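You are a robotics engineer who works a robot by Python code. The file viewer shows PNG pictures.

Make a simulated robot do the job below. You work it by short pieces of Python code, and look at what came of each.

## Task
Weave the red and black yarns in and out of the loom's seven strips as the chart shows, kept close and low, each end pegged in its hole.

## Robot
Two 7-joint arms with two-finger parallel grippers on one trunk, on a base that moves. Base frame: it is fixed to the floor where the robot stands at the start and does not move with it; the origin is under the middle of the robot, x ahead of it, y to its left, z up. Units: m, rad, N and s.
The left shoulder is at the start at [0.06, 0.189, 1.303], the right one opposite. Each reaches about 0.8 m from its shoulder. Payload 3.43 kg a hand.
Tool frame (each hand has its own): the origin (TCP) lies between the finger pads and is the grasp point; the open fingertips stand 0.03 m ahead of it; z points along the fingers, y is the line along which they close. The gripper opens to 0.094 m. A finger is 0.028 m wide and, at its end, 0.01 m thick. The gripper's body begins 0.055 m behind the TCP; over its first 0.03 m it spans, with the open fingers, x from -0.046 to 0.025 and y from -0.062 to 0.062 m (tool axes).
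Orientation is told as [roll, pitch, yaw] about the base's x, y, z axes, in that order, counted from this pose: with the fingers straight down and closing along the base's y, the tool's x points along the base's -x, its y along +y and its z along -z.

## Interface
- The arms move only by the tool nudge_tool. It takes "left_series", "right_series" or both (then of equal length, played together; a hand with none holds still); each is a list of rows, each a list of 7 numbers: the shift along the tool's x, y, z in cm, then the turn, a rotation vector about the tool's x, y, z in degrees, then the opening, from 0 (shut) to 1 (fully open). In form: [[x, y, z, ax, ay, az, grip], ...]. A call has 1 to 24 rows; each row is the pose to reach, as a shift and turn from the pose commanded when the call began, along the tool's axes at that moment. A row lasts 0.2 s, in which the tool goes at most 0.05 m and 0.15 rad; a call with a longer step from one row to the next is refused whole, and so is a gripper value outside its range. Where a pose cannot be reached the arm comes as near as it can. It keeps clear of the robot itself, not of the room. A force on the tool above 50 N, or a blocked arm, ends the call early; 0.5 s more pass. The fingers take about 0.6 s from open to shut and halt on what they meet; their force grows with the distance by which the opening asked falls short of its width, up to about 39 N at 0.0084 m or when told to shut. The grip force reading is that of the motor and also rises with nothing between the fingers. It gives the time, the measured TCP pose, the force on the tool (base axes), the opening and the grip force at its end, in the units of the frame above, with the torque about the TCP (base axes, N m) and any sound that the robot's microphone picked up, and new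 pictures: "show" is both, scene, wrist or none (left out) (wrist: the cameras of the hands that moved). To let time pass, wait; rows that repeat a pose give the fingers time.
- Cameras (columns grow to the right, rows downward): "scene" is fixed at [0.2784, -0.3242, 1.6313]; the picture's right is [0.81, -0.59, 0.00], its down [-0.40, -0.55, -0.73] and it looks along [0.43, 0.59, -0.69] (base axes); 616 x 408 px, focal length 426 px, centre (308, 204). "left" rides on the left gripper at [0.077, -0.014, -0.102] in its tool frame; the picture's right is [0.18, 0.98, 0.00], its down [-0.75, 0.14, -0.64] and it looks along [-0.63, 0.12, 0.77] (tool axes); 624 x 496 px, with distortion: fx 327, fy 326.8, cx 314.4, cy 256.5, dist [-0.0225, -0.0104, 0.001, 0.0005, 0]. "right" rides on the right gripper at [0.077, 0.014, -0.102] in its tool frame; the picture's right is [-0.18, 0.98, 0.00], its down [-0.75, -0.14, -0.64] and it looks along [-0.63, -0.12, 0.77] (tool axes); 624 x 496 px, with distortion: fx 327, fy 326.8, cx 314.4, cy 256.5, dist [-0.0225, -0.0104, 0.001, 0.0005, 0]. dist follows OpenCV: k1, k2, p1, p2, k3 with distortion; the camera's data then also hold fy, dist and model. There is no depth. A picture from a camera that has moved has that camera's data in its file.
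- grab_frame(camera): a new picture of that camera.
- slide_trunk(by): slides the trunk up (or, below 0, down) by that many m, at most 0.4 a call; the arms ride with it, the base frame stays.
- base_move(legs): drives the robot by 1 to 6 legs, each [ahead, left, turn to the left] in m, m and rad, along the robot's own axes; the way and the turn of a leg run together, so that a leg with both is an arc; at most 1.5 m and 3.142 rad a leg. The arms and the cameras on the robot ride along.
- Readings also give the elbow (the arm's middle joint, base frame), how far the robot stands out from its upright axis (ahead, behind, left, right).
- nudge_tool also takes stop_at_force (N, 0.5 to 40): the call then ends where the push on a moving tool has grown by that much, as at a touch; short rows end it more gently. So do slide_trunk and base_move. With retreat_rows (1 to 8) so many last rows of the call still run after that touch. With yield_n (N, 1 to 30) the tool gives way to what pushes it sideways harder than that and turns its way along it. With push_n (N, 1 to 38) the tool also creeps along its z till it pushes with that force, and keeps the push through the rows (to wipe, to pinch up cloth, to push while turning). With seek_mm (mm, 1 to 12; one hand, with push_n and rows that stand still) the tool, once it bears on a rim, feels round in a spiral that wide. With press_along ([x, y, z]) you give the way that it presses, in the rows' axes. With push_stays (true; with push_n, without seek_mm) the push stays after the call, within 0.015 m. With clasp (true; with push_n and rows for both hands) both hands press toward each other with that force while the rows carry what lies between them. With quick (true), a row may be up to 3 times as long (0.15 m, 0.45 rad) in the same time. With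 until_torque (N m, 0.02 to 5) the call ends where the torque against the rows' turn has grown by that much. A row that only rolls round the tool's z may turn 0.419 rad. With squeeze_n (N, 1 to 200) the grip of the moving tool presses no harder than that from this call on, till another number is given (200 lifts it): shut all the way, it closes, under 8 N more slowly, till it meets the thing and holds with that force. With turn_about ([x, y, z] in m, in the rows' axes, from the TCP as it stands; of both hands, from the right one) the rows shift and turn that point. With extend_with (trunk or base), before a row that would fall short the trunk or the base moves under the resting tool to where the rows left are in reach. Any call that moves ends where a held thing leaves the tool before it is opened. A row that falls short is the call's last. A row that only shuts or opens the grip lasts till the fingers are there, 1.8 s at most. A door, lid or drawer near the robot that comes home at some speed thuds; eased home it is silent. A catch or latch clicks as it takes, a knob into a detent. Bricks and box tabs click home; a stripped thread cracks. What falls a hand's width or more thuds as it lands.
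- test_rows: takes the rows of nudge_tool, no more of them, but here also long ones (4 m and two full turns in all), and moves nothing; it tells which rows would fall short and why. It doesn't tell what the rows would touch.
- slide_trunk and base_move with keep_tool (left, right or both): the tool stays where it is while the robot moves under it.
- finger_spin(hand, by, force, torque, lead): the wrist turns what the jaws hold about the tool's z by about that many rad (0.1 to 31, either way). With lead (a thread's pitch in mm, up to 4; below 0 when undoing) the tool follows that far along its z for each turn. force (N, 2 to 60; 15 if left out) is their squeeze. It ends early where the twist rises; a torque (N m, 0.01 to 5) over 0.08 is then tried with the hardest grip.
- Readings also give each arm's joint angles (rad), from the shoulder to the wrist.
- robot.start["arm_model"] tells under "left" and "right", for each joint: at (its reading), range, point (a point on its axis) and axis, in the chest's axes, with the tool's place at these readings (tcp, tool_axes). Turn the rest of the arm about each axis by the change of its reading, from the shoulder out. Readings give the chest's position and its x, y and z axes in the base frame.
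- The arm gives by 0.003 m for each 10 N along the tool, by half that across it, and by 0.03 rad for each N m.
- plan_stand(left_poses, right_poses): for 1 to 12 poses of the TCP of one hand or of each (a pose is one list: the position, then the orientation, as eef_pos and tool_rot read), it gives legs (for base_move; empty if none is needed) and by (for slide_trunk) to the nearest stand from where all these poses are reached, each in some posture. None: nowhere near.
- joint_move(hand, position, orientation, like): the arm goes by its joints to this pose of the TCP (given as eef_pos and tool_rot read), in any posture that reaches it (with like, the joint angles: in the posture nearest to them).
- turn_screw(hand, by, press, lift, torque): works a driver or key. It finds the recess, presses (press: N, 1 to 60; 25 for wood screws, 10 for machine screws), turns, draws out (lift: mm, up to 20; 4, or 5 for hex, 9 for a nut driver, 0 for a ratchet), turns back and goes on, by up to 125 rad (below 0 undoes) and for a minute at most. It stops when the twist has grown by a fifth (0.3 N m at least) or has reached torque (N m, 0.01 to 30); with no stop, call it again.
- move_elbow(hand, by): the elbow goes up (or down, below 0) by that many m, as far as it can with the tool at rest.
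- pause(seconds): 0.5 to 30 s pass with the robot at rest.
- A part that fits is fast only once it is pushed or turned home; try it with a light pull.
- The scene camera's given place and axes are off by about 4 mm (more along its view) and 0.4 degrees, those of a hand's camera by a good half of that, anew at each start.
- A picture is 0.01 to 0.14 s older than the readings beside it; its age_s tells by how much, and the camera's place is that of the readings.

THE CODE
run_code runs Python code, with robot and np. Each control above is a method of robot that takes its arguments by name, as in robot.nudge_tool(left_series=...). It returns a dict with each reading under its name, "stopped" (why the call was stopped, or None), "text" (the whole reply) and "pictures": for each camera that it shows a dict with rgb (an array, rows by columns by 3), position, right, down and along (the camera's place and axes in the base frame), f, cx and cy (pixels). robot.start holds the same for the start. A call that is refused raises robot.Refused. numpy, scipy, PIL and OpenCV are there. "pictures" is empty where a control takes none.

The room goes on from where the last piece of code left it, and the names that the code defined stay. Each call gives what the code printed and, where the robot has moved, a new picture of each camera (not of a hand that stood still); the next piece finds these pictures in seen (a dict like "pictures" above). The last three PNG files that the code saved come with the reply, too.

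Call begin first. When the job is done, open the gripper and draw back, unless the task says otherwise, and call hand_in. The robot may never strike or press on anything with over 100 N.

Request:
begin()

```text
The code runs in /workdir/runs/start0.
time: 0.0
left_eef_pos: [0.3433, 0.2308, 1.1383]
left_tool_rot: [0.001, 0.001, 0.001]
left_force: [0.2, -0.5, -1.2]
left_ft_torque: [0.01, -0.01, 0.0]
left_grip_width: 0.0939
left_gripper_force: 0.0
left_joint angles: [0.143, 0.164, 0.407, 2.138, 0.0, 0.433, -0.143]
left_elbow: [0.1983, 0.2101, 1.5729]
right_eef_pos: [0.3422, -0.0727, 1.1241]
right_tool_rot: [-0.001, 0.003, 0.0]
right_force: [1.0, 0.6, -0.9]
right_ft_torque: [-0.02, 0.01, 0.03]
right_grip_width: 0.0942
right_gripper_force: 0.1
right_joint angles: [-0.389, 0.274, 0.353, 2.105, 0.0, 0.412, 0.389]
right_elbow: [0.2117, -0.1282, 1.5632]
trunk travel left (down, up): [-0.875, 0.115]
robot x, y, heading: [-0.0035, 0.001, 0.001]
stands out: [0.394, 0.23, 0.292, 0.274]
chest position: [0.0012, 0.0001, 1.3028]
chest axes: [[1.0, 0.0, -0.0012], [0.0, 1.0, -0.0005], [0.0012, 0.0005, 1.0]]
at 0 s; pictures: scene, right, left
```

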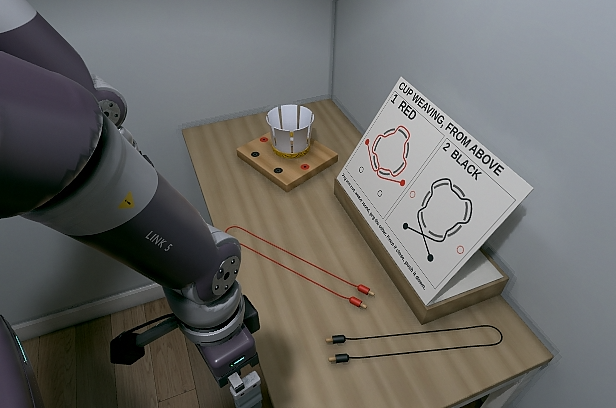

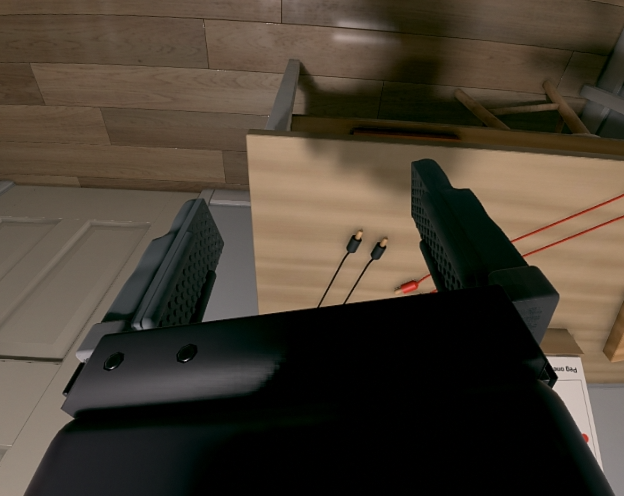

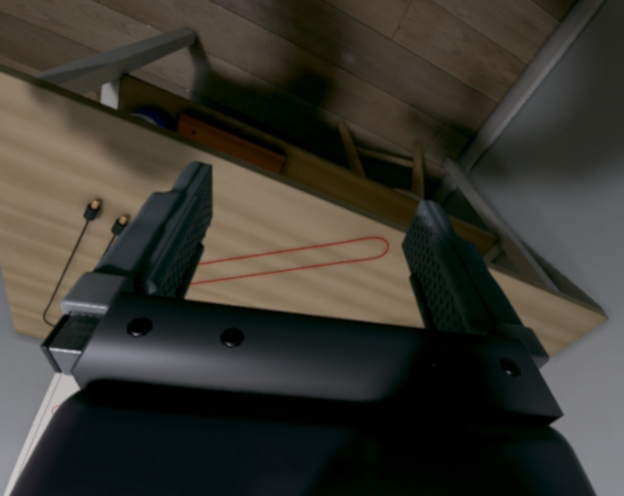

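```python
from PIL import Image
import cv2, os, json
print(robot.start.keys())
for k,v in robot.start.items():
    if k not in ('pictures','text'): print(k, v)
p=robot.start['pictures']
for k in p: print(k,{a:b for a,b in p[k].items() if a!='rgb'})
im=p['scene']['rgb']
def crop(im,x0,y0,x1,y1,s,name):
    c=np.asarray(im)[y0:y1,x0:x1]
    c=cv2.resize(c,None,fx=s,fy=s,interpolation=cv2.INTER_CUBIC)
    Image.fromarray(c).save(name)
crop(im,330,70,540,320,5,'chart.png')
crop(im,225,90,350,200,8,'loom.png')
print(os.getcwd(), os.listdir('.'))
```

```text
dict_keys(['stopped', 'text', 'time', 'left_eef_pos', 'left_tool_rot', 'left_force', 'left_ft_torque', 'left_grip_width', 'left_gripper_force', 'left_joint angles', 'left_elbow', 'right_eef_pos', 'right_tool_rot', 'right_force', 'right_ft_torque', 'right_grip_width', 'right_gripper_force', 'right_joint angles', 'right_elbow', 'trunk travel left (down, up)', 'robot x, y, heading', 'stands out', 'chest position', 'chest axes', 'pictures', 'arm_model'])
stopped None
time 0.0
left_eef_pos [0.3433, 0.2308, 1.1383]
left_tool_rot [0.001, 0.001, 0.001]
left_force [0.2, -0.5, -1.2]
left_ft_torque [0.01, -0.01, 0.0]
left_grip_width 0.0939
left_gripper_force 0.0
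left_joint angles [0.143, 0.164, 0.407, 2.138, 0.0, 0.433, -0.143]
left_elbow [0.1983, 0.2101, 1.5729]
right_eef_pos [0.3422, -0.0727, 1.1241]
right_tool_rot [-0.001, 0.003, 0.0]
right_force [1.0, 0.6, -0.9]
right_ft_torque [-0.02, 0.01, 0.03]
right_grip_width 0.0942
right_gripper_force 0.1
right_joint angles [-0.389, 0.274, 0.353, 2.105, 0.0, 0.412, 0.389]
right_elbow [0.2117, -0.1282, 1.5632]
trunk travel left (down, up) [-0.875, 0.115]
robot x, y, heading [-0.0035, 0.001, 0.001]
stands out [0.394, 0.23, 0.292, 0.274]
chest position [0.0012, 0.0001, 1.3028]
chest axes [[1.0, 0.0, -0.0012], [0.0, 1.0, -0.0005], [0.0012, 0.0005, 1.0]]
arm_model {'left': {'at': [0.14399, 0.16441, 0.40684, 2.1375, -0.00017, 0.43284, -0.14382], 'range': [[-2.25147, 2.25147], [-0.31416, 2.70526], [-0.45379, 1.65806], [0.03491, 2.56563], [-2.86234, 2.86234], [-2.00713, 0.95993], [-3.00197, 3.00197]], 'point': [[0.0586, 0.1883, -0.0994], [0.0585, 0.1882, 0.0006], [0.084, 0.1919, 0.1572], [0.1977, 0.2083, 0.2721], [0.2649, 0.2181, 0.2082], [0.3414, 0.2292, 0.0413], [0.3415, 0.2293, -0.0287]], 'axis': [[-0.0012, -0.0005, 1.0], [-0.1435, 0.9897, 0.0003], [-0.1435, 0.9897, 0.0003], [-0.1435, 0.9897, 0.0003], [-0.4161, -0.0606, 0.9073], [-0.1434, 0.9897, 0.0003], [-0.0011, -0.0005, 1.0]], 'slides': [False, False, False, False, False, False, False], 'tcp': [0.3417, 0.2293, -0.1637], 'tool_axes': [[-1.0, 0.0, -0.0011], [0.0, 1.0, 0.0005], [0.0011, 0.0005, -1.0]]}, 'right': {'at': [-0.38903, 0.27349, 0.35203, 2.10434, -0.00017, 0.41172, 0.38886], 'range': [[-2.25147, 2.25147], [-0.31416, 2.70526], [-0.45379, 1.65806], [0.03491, 2.56563], [-2.86234, 2.86234], [-2.00713, 0.95993], [-3.00197, 3.00197]], 'point': [[0.0586, -0.1894, -0.0996], [0.0585, -0.1894, 0.0004], [0.098, -0.1732, 0.1533], [0.2099, -0.1274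, 0.2618], [0.2714, -0.1022, 0.1965], [0.3397, -0.0742, 0.028], [0.3398, -0.0741, -0.042]], 'axis': [[0.0012, 0.0005, -1.0], [-0.3792, 0.9253, 0.0], [-0.3792, 0.9253, 0.0], [-0.3792, 0.9253, 0.0], [0.3713, 0.1522, -0.9159], [-0.3793, 0.9253, -0.0001], [0.0012, 0.0004, -1.0]], 'slides': [False, False, False, False, False, False, False], 'tcp': [0.34, -0.0741, -0.177], 'tool_axes': [[-1.0, -0.0001, -0.0012], [-0.0001, 1.0, 0.0004], [0.0012, 0.0004, -1.0]]}}
scene {'position': array([ 0.2784, -0.3242,  1.6313]), 'right': array([ 0.8079, -0.5893,  0.    ]), 'down': array([-0.4041, -0.554 , -0.7279]), 'along': array([ 0.4289,  0.588 , -0.6857]), 'f': 425.6, 'cx': 308.0, 'cy': 204.0, 'age_s': 0.082}
right {'position': array([ 0.2652, -0.0593,  1.2275]), 'right': array([0.1853, 0.9827, 0.    ]), 'down': array([ 0.7543, -0.1422,  0.6409]), 'along': array([ 0.6298, -0.1187, -0.7676]), 'f': 327.0, 'cx': 314.4, 'cy': 256.5, 'fy': 326.8, 'dist': array([-0.0225, -0.0104,  0.001 ,  0.0005,  0.    ]), 'model': 'radial', 'age_s': 0.102}
left {'position': array([0.2678, 0.2159, 1.2405]), 'right': array([-1.834e-01,  9.830e-01, -3.000e-04]), 'down': array([0.754 , 0.1408, 0.6416]), 'along': array([ 0.6308,  0.1175, -0.767 ]), 'f': 327.0, 'cx': 314.4, 'cy': 256.5, 'fy': 326.8, 'dist': array([-0.0225, -0.0104,  0.001 ,  0.0005,  0.    ]), 'model': 'radial', 'age_s': 0.105}
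/workdir/runs/start0 ['now.json', '.link', '.new', 'loom.png', '.mark', '.shown', 'chart.png', 'printed.txt', 'pics']
at 0 s; pictures: chart.png, loom.png
```

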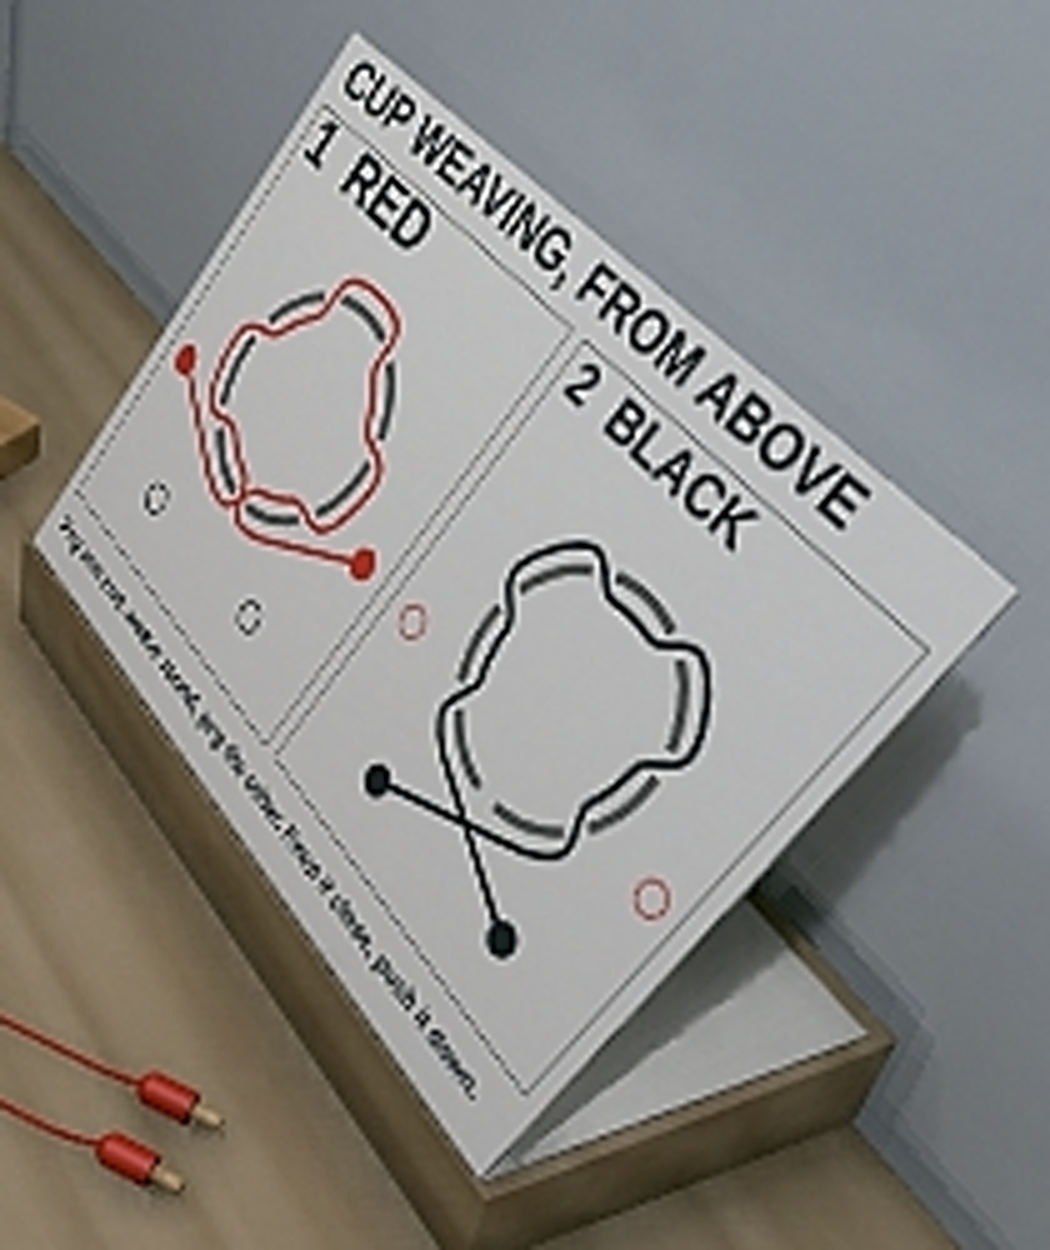

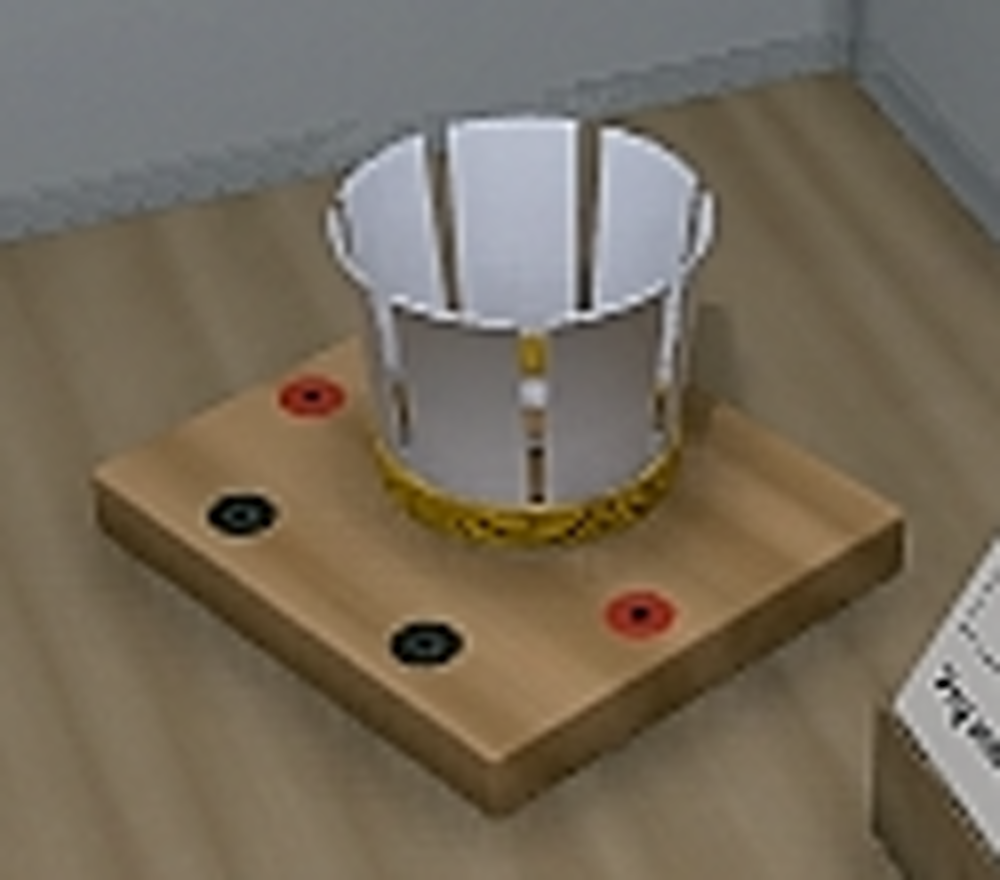

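```python
from scipy.spatial.transform import Rotation as Rot
import time
def ray(c,u,v):
    f=c['f']; fy=c.get('fy',f)
    if 'dist' in c and c['dist'] is not None:
        K=np.array([[f,0,c['cx']],[0,fy,c['cy']],[0,0,1.]])
        xy=cv2.undistortPoints(np.array([[[u,v]]],float),K,np.array(c['dist'],float)).ravel()
    else: xy=np.array([(u-c['cx'])/f,(v-c['cy'])/fy])
    d=xy[0]*np.array(c['right'])+xy[1]*np.array(c['down'])+np.array(c['along'])
    return np.array(c['position']),d/np.linalg.norm(d)
def proj(c,P):
    P=np.atleast_2d(np.array(P,float))-np.array(c['position'])
    Rm=np.array([c['right'],c['down'],c['along']])
    Q=P@Rm.T
    x=Q[:,0]/Q[:,2]; y=Q[:,1]/Q[:,2]
    if 'dist' in c and c['dist'] is not None:
        k1,k2,p1,p2,k3=c['dist']; r2=x*x+y*y
        s=1+k1*r2+k2*r2*r2+k3*r2**3
        x,y=x*s+2*p1*x*y+p2*(r2+2*x*x), y*s+p1*(r2+2*y*y)+2*p2*x*y
    return np.stack([c['f']*x+c['cx'],c.get('fy',c['f'])*y+c['cy']],1)
def onz(c,u,v,z):
    o,d=ray(c,u,v); return o+d*(z-o[2])/d[2]
def tri(obs):
    A=np.zeros((3,3));b=np.zeros(3);rs=[]
    for c,u,v in obs:
        o,d=ray(c,u,v); M=np.eye(3)-np.outer(d,d);A+=M;b+=M@o;rs.append((o,M))
    X=np.linalg.solve(A,b)
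    return X,[round(float(np.linalg.norm(M@(X-o))),4) for o,M in rs]
np.set_printoptions(precision=4,suppress=True,linewidth=160)
S0,R0,L0=p['scene'],p['right'],p['left']
print(tri([(S0,341,358),(R0,354,244),(L0,92,211)]))
print(tri([(S0,338,339),(R0,378,251),(L0,119,227)]))
X,_=tri([(S0,341,358),(R0,354,244),(L0,92,211)])
zt=X[2]-0.006
for n,(u,v) in dict(tFL=(182,129),tBL=(331,98),tBR=(553,357),red1=(356,301),red2=(364,289),loop=(226,231),blackloop=(502,335),boxFL=(334,195),boxFR=(422,324),boxBR=(500,295),board_near=(287,192),boardL=(237,155),boardR=(338,161)).items():
    print(n,onz(S0,u,v,zt))
for n,(u,v) in dict(rL=(264,139.5),bL=(255.3,154.3),bR=(278.3,170.5),rR=(305,166.7),c1=(287,185),c2=(236.5,149.5),c3=(338,155)).items():
    print(n,onz(S0,u,v,zt+0.02))
```

```text
(array([ 0.5609, -0.0494,  0.8536]), [0.005, 0.0073, 0.0028])
(array([ 0.5813, -0.0157,  0.854 ]), [0.0054, 0.0078, 0.0029])
tFL [0.6453 0.8851 0.8476]
tBL [1.169  0.7543 0.8476]
tBR [ 0.8978 -0.2832  0.8476]
red1 [0.6722 0.0396 0.8476]
red2 [0.707  0.0528 0.8476]
loop [0.5435 0.3894 0.8476]
blackloop [ 0.858  -0.196   0.8476]
boxFL [0.8476 0.3349 0.8476]
boxFR [ 0.7458 -0.0832  0.8476]
boxBR [ 0.937  -0.1345  0.8476]
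board_near [0.7502 0.4213 0.8476]
boardL [0.722  0.6525 0.8476]
boardR [0.9527 0.4471 0.8476]
rL [0.8181 0.6486 0.8676]
bL [0.7565 0.5984 0.8676]
bR [0.7698 0.4934 0.8676]
rR [0.8416 0.4626 0.8676]
c1 [0.7544 0.4262 0.8676]
c2 [0.723  0.6528 0.8676]
c3 [0.9539 0.4501 0.8676]
at 0 s; pictures: none, as the robot has not moved
```

```python
RD=np.diag([-1.,1,-1])
def rpy2R(r): return Rot.from_euler('xyz',r).as_matrix()@RD
def R2rpy(R): return Rot.from_matrix(R@RD).as_euler('xyz')
ST=dict(robot.start)
GRIP={'left':1.0,'right':1.0}
def upd(r):
    global ST
    for k,v in r.items():
        if k!='pictures': ST[k]=v
    return r
def pose(h): return np.array(ST[h+'_eef_pos'],float),rpy2R(ST[h+'_tool_rot'])
for u,v in [(248,132),(420,143),(620,160)]: print(onz(R0,u,v,zt))
for u,v in [(5,72),(300,190),(605,317)]: print(onz(L0,u,v,zt))
# rectify chart
src=np.float32([[401.5,76.5],[533.5,188],[426.5,305],[336.5,178]])
W,H=1400,1000
M=cv2.getPerspectiveTransform(src,np.float32([[0,0],[W,0],[W,H],[0,H]]))
Image.fromarray(cv2.warpPerspective(np.asarray(im),M,(W,H),flags=cv2.INTER_CUBIC)).save('chart.png')
print(robot.start['text'])
print([m for m in dir(robot) if not m.startswith('_')])
```

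```text
[ 0.3787 -0.1586  0.8476]
[0.4285 0.0365 0.8476]
[0.4928 0.2855 0.8476]
[ 0.3922 -0.1081  0.8476]
[0.4802 0.2358 0.8476]
[0.6366 0.849  0.8476]
time: 0.0
left_eef_pos: [0.3433, 0.2308, 1.1383]
left_tool_rot: [0.001, 0.001, 0.001]
left_force: [0.2, -0.5, -1.2]
left_ft_torque: [0.01, -0.01, 0.0]
left_grip_width: 0.0939
left_gripper_force: 0.0
left_joint angles: [0.143, 0.164, 0.407, 2.138, 0.0, 0.433, -0.143]
left_elbow: [0.1983, 0.2101, 1.5729]
right_eef_pos: [0.3422, -0.0727, 1.1241]
right_tool_rot: [-0.001, 0.003, 0.0]
right_force: [1.0, 0.6, -0.9]
right_ft_torque: [-0.02, 0.01, 0.03]
right_grip_width: 0.0942
right_gripper_force: 0.1
right_joint angles: [-0.389, 0.274, 0.353, 2.105, 0.0, 0.412, 0.389]
right_elbow: [0.2117, -0.1282, 1.5632]
trunk travel left (down, up): [-0.875, 0.115]
robot x, y, heading: [-0.0035, 0.001, 0.001]
stands out: [0.394, 0.23, 0.292, 0.274]
chest position: [0.0012, 0.0001, 1.3028]
chest axes: [[1.0, 0.0, -0.0012], [0.0, 1.0, -0.0005], [0.0012, 0.0005, 1.0]]
['Refused', 'start']
at 0 s; pictures: chart.png
```

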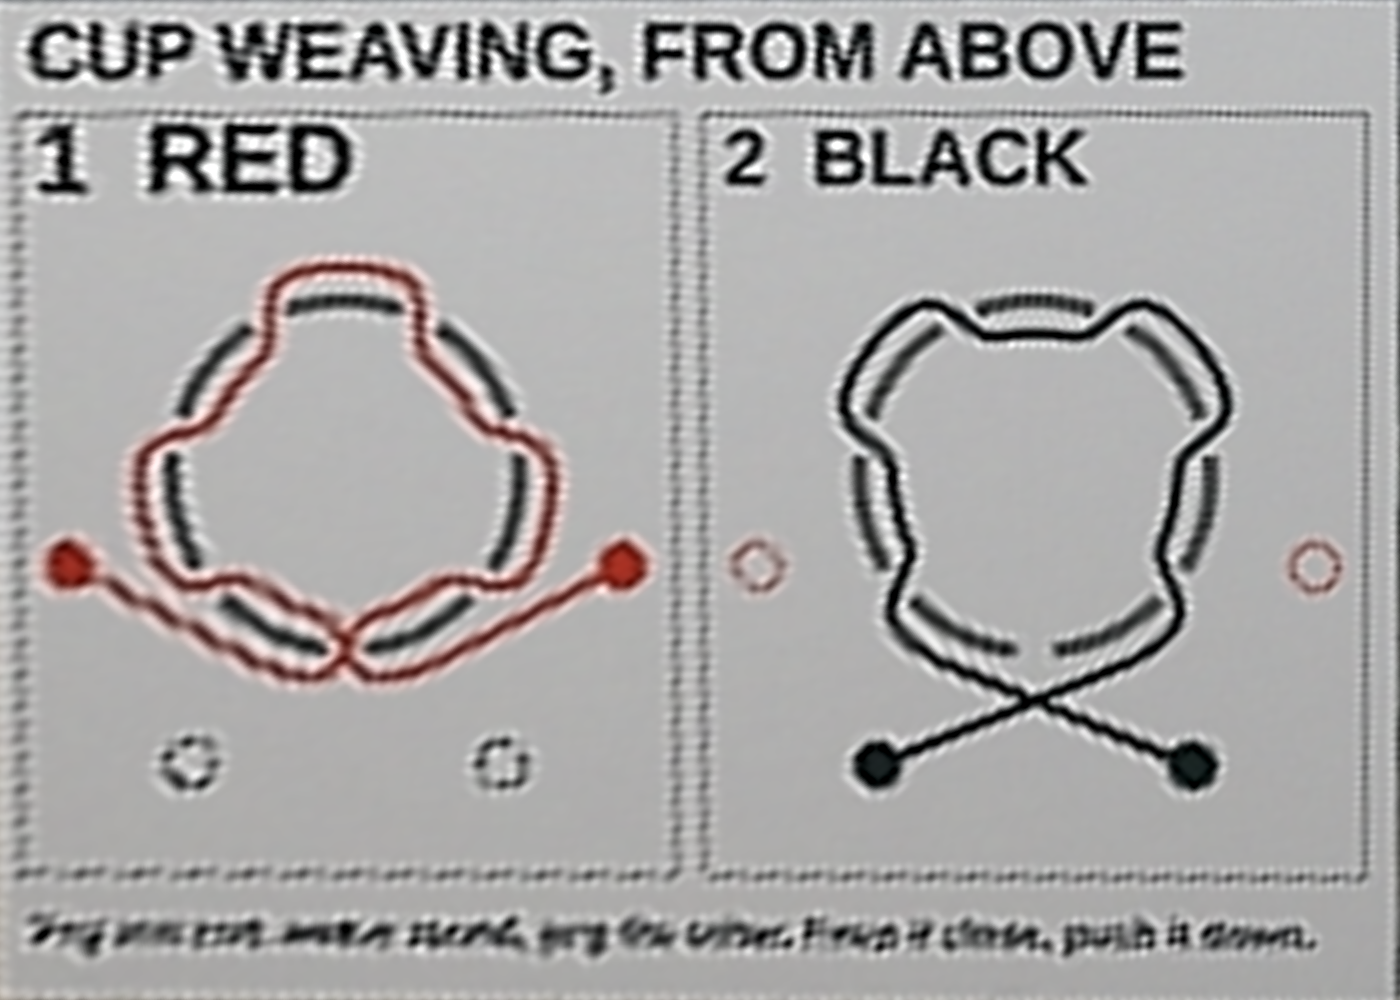

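```python
TH=-0.2513
NV=np.array([np.cos(TH),np.sin(TH),0]); TV=np.array([-np.sin(TH),np.cos(TH),0])
def nt(P): return np.array([np.dot(P,NV),np.dot(P,TV),P[2]])
for u,v in [(15,343),(100,318),(163,298)]: print('wall',nt(onz(S0,u,v,0)))
for u,v in [(480,147),(600,12)]: print('wall L',nt(onz(L0,u,v,0)))
for u,v in [(193,38),(343,122),(420,142),(447,160)]: print('legs L',nt(onz(L0,u,v,0)))
for u,v in [(294,62),(460,93),(548,85)]: print('legs R',nt(onz(R0,u,v,0)))
for u,v in [(182,129),(331,98),(553,357)]: print('table',nt(onz(S0,u,v,zt)))

def interp(p0,R0_,p1,R1,step,astep):
    rv=Rot.from_matrix(R0_.T@R1).as_rotvec()
    n=int(max(1,np.ceil(np.linalg.norm(p1-p0)/step-1e-9),np.ceil(np.linalg.norm(rv)/astep-1e-9)))
    return [(p0+(p1-p0)*i/n,R0_@Rot.from_rotvec(rv*i/n).as_matrix()) for i in range(1,n+1)]
def torows(h,poses,g):
    p0,R0_=pose(h); rows=[]
    for i,(p_,R_) in enumerate(poses):
        gi=g[i] if isinstance(g,(list,np.ndarray)) else g
        rows.append([float(x) for x in list(R0_.T@(p_-p0)*100)+list(np.degrees(Rot.from_matrix(R0_.T@R_).as_rotvec()))+[gi]])
    return rows
def brief(h,r=None):
    r=r or ST
    print(h,'t',r.get('time'),'pos',r[h+'_eef_pos'],'rot',r[h+'_tool_rot'],'F',r[h+'_force'],'w',r[h+'_grip_width'],'gf',r[h+'_gripper_force'],'stop',r.get('stopped'))
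def run(h,poses,g=None,quiet=False,**kw):
    if g is not None: GRIP[h]=g
    i=0;r=None
    while i<len(poses):
        ch=poses[i:i+24]; i+=24
        r=upd(robot.nudge_tool(**{h+'_series':torows(h,ch,GRIP[h])},**kw))
        if r['stopped']: break
    err=np.linalg.norm(pose(h)[0]-poses[-1][0])
    if not quiet or r['stopped'] or err>0.004:
        brief(h); print('   err %.4f'%err)
    return r
def way(h,wps,step=0.03,astep=0.1):
    p0,R0_=pose(h); out=[]
    for w in wps:
        if isinstance(w,tuple): p1,R1=np.array(w[0],float),(w[1] if w[1] is not None else R0_)
        else: p1,R1=np.array(w,float),R0_
        out+=interp(p0,R0_,p1,R1,step,astep); p0,R0_=p1,R1
    return out
def go(h,p1,R1=None,g=None,step=0.03,astep=0.1,**kw):
    return run(h,way(h,[(p1,R1)],step,astep),g,**kw)
def test(h,wps):
    ps=[(np.array(w[0],float),w[1]) for w in wps]
    r=robot.test_rows(**{h+'_series':torows(h,ps,GRIP[h])}); print(r['text']); return r
def grip(h,g,n=4,**kw):
    GRIP[h]=g
    r=upd(robot.nudge_tool(**{h+'_series':[[0,0,0,0,0,0,g]]*n},**kw)); brief(h); return r
def snap(cam):
    return robot.grab_frame(camera=cam)['pictures'][cam]
print(robot.plan_stand(left_poses=[[0.87,0.56,1.0,0,0,0]])['text'])
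```

```text
wall [-0.4504  1.032   0.    ]
wall [-0.118   1.0265 -0.    ]
wall [0.1511 1.03   0.    ]
wall L [0.3699 1.0626 0.    ]
wall L [-0.1456  1.1033  0.    ]
legs L [ 0.4809 -0.0268  0.    ]
legs L [0.5144 0.5355 0.    ]
legs L [0.4547 0.8387 0.    ]
legs L [0.4681 0.9804 0.    ]
legs R [ 0.4658 -0.0463  0.    ]
legs R [0.5205 0.5323 0.    ]
legs R [0.4685 0.8312 0.    ]
table [0.4049 1.0177 0.8476]
table [0.9447 1.0213 0.8476]
table [ 0.94   -0.051   0.8476]
legs: [[0.45, 0.15, 0.0]]
by: 0.0
at 0 s; pictures: scene
```

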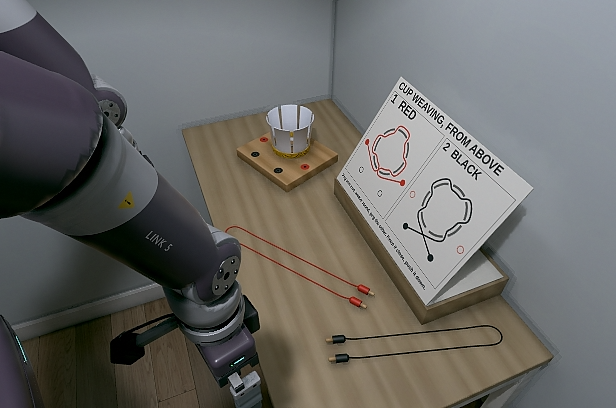

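```python
r=upd(robot.base_move(legs=[[0,0,TH],[0.08,0.55,0]]))
print(r['text'])
print({a:b for a,b in r['pictures']['scene'].items() if a!='rgb'})
```

```text
time: 4.6
left_eef_pos: [0.6159, 0.6615, 1.1368]
left_tool_rot: [-0.001, 0.002, -0.259]
left_force: [0.0, -0.5, 0.2]
left_ft_torque: [0.03, 0.03, 0.0]
left_grip_width: 0.0939
left_gripper_force: 0.1
left_joint angles: [0.145, 0.166, 0.407, 2.136, 0.0, 0.435, -0.145]
left_elbow: [0.47, 0.6776, 1.5752]
right_eef_pos: [0.5357, 0.3701, 1.125]
right_tool_rot: [-0.002, 0.003, -0.257]
right_force: [0.1, -0.2, -0.2]
right_ft_torque: [-0.01, 0.02, 0.01]
right_grip_width: 0.0942
right_gripper_force: 0.0
right_joint angles: [-0.391, 0.274, 0.351, 2.103, 0.0, 0.414, 0.391]
right_elbow: [0.3966, 0.3504, 1.565]
trunk travel left (down, up): [-0.875, 0.115]
robot x, y, heading: [0.2252, 0.527, -0.258]
stands out: [0.395, 0.26, 0.293, 0.273]
chest position: [0.2261, 0.5288, 1.3032]
chest axes: [[0.9668, -0.2556, -0.0014], [0.2556, 0.9668, -0.0011], [0.0016, 0.0007, 1.0]]
{'position': array([ 0.2784, -0.3242,  1.6313]), 'right': array([ 0.8079, -0.5893,  0.    ]), 'down': array([-0.4041, -0.554 , -0.7279]), 'along': array([ 0.4289,  0.588 , -0.6857]), 'f': 425.6, 'cx': 308.0, 'cy': 204.0, 'age_s': 0.088}
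at 5 s; pictures: scene, right, left
```

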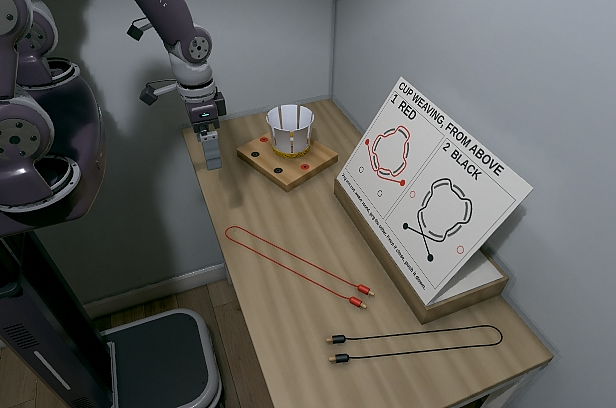

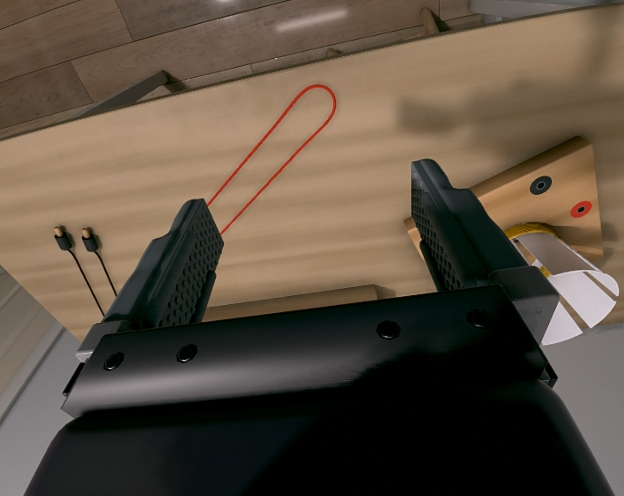

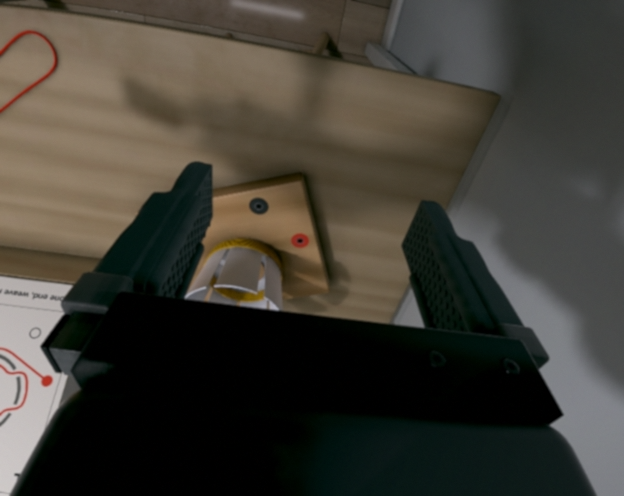

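```python
S=seen['scene']
Image.fromarray(cv2.resize(np.asarray(S['rgb']),None,fx=2,fy=2,interpolation=cv2.INTER_CUBIC)).save('a.png')
print(nt(np.array([0.2252,0.527,0])))
for z in (0.15,0.25,0.3):
    print(z,[nt(onz(S,u,v,z)) for u,v in [(200,320),(218,385),(105,330)]])
r=test('left',[([0.78,0.57,1.08],rpy2R([0,0,0.1])),([0.87,0.56,1.05],rpy2R([0,0,0.1])),([0.94,0.56,1.0],rpy2R([0,0,0.1]))])
r=test('right',[([0.78,0.47,1.08],rpy2R([0,0,0.1])),([0.87,0.56,1.05],rpy2R([0,0,0.1]))])
```

```text
[0.0871 0.5664 0.    ]
0.15 [array([0.2905, 0.7545, 0.15  ]), array([0.298 , 0.4748, 0.15  ]), array([-0.059 ,  0.8466,  0.15  ])]
0.25 [array([0.2945, 0.687 , 0.25  ]), array([0.3015, 0.4262, 0.25  ]), array([-0.0314,  0.773 ,  0.25  ])]
0.3 [array([0.2965, 0.6533, 0.3   ]), array([0.3033, 0.4019, 0.3   ]), array([-0.0176,  0.7361,  0.3   ])]
left hand would fall short: row 2, 3 (row 2: joint 6 at its end (1 is at the shoulder); short by 0.003 m and 0.0 rad; no clear posture reaches the last pose from here; it does with the base 0.1 m ahead and 0.0 to the left; it does with the tool turned by [0.052, -0.524, 0.0] rad about the base axes; with extend_with the robot looks for a place from which the rows are in reach)
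right hand would fall short: row 1, 2 (row 1: joint 6 at its end (1 is at the shoulder); short by 0.019 m and 0.017 rad; no clear posture reaches the last pose from here; it does with the base 0.141 m ahead and 0.141 to the left; with extend_with the robot looks for a place from which the rows are in reach)
at 5 s; pictures: scene, a.png
```

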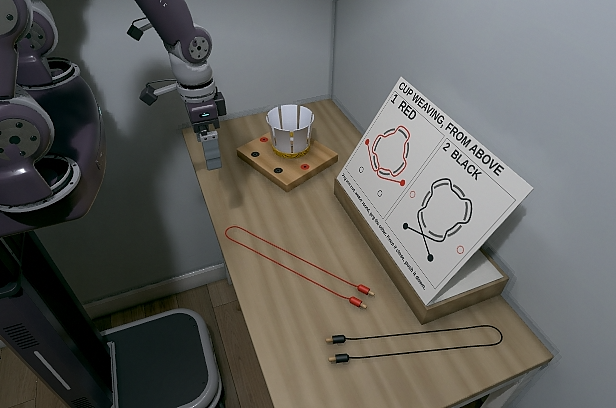

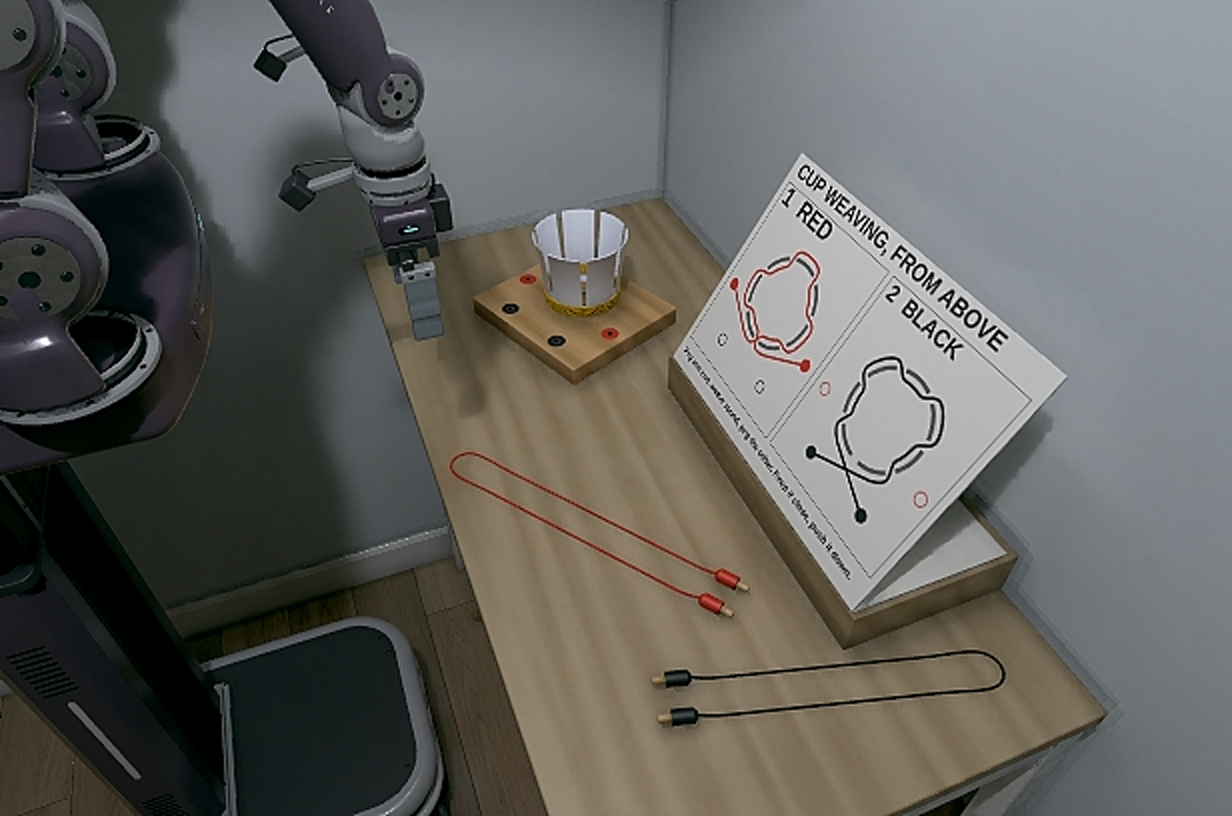

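```python
r=upd(robot.base_move(legs=[[0.10,0.10,0]]))
print(r['stopped'],r['robot x, y, heading'],r['stands out'],nt(np.array(r['robot x, y, heading'][:2]+[0])))
brief('left');brief('right')
# FK / IK model
AM=robot.start['arm_model']
def chest(): return np.array(ST['chest position']),np.array(ST['chest axes']).T
def fk_ch(h,q,allp=False):
    m=AM[h]; R=np.eye(3); t=np.zeros(3); pts=[]
    for i in range(7):
        a=np.array(m['axis'][i]); a=a/np.linalg.norm(a); pt=np.array(m['point'][i])
        pts.append(R@pt+t)
        Ri=Rot.from_rotvec(a*(q[i]-m['at'][i])).as_matrix()
        t=R@(pt-Ri@pt)+t; R=R@Ri
    P=R@np.array(m['tcp'])+t; RR=R@np.array(m['tool_axes']).T
    return (P,RR,np.array(pts)) if allp else (P,RR)
def fk(h,q):
    c,A=chest(); P,R=fk_ch(h,q); return c+A@P,A@R
for h in('left','right'):
    P,R=fk(h,ST[h+'_joint angles']); print(P,R2rpy(R),pose(h)[0])
r=test('right',[([0.78,0.47,1.08],rpy2R([0,0,0.1])),([0.87,0.56,1.05],rpy2R([0,0,0.1]))])
```

```text
None [0.347, 0.5969, -0.258] [0.394, 0.256, 0.292, 0.274] [0.1877 0.6644 0.    ]
left t 6.6 pos [0.74, 0.7323, 1.1379] rot [-0.001, 0.001, -0.259] F [-0.5, -0.3, -0.1] w 0.0939 gf 0.1 stop None
right t 6.6 pos [0.6606, 0.4396, 1.1252] rot [-0.002, 0.002, -0.257] F [0.4, 0.5, 0.2] w 0.0942 gf 0.0 stop None
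[0.7382 0.7311 1.1394] [-0.001   0.0002 -0.2566] [0.74   0.7323 1.1379]
[0.6591 0.4385 1.1263] [-0.0009 -0.0001 -0.2568] [0.6606 0.4396 1.1252]
every row is in reach
at 7 s; pictures: scene, right, left
```

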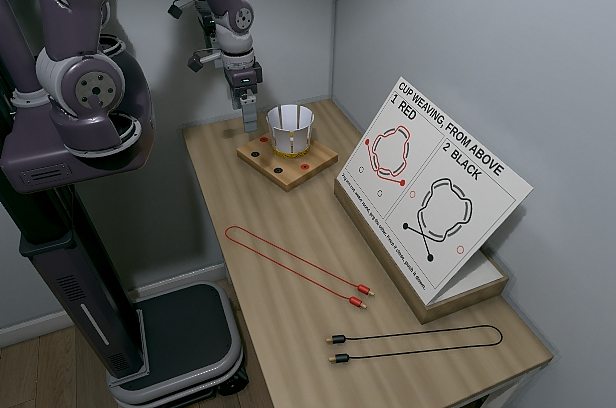

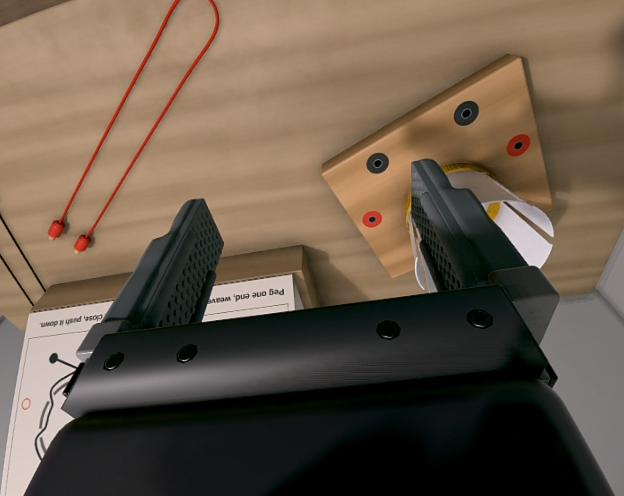

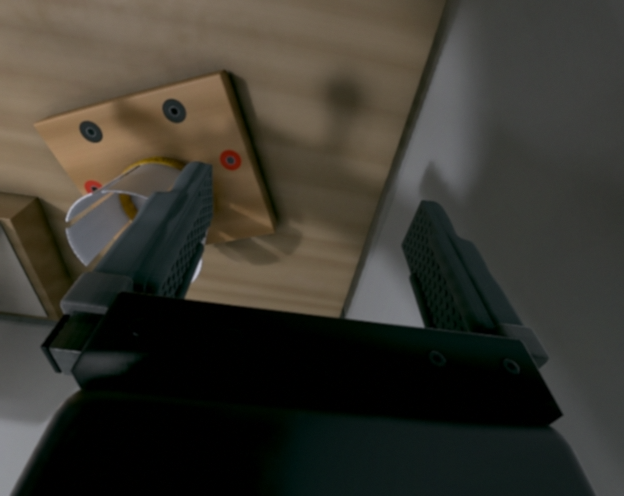

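```python
V={}
V['r0']=seen['right']; V['l0']=seen['left']; V['s0']=seen['scene']
go('left',[0.67,0.76,1.17])
go('right',[0.76,0.52,1.04],rpy2R([0,0,0.3])); V['r1']=snap('right')
go('right',[0.83,0.55,1.05],rpy2R([0,0,0.3])); V['r2']=snap('right')
go('right',[0.88,0.56,1.07],rpy2R([0,0,0.3])); V['r3']=snap('right')
def up(c,name,s=2,box=None):
    im=np.asarray(c['rgb'])
    if box: im=im[box[1]:box[3],box[0]:box[2]]
    Image.fromarray(cv2.resize(im,None,fx=s,fy=s,interpolation=cv2.INTER_CUBIC)).save(name)
up(V['r1'],'a.png');up(V['r2'],'b.png');up(V['r3'],'c.png')
```

```text
left t 7.5 pos [0.6684, 0.759, 1.1683] rot [0.0, -0.003, -0.258] F [-0.4, 0.1, -0.4] w 0.0939 gf 0.0 stop None
   err 0.0025
right t 9.9 pos [0.7598, 0.5203, 1.0393] rot [0.004, -0.001, 0.294] F [0.1, -0.7, -1.1] w 0.0942 gf 0.1 stop None
   err 0.0008
right t 11.0 pos [0.8287, 0.5499, 1.0489] rot [-0.003, 0.002, 0.304] F [-0.1, -0.3, 0.5] w 0.0942 gf 0.1 stop None
   err 0.0017
right t 11.8 pos [0.8796, 0.5608, 1.0716] rot [-0.003, 0.004, 0.302] F [0.2, 0.4, -0.4] w 0.0942 gf 0.0 stop None
   err 0.0018
at 12 s; pictures: scene, right, left, a.png, b.png, c.png
```

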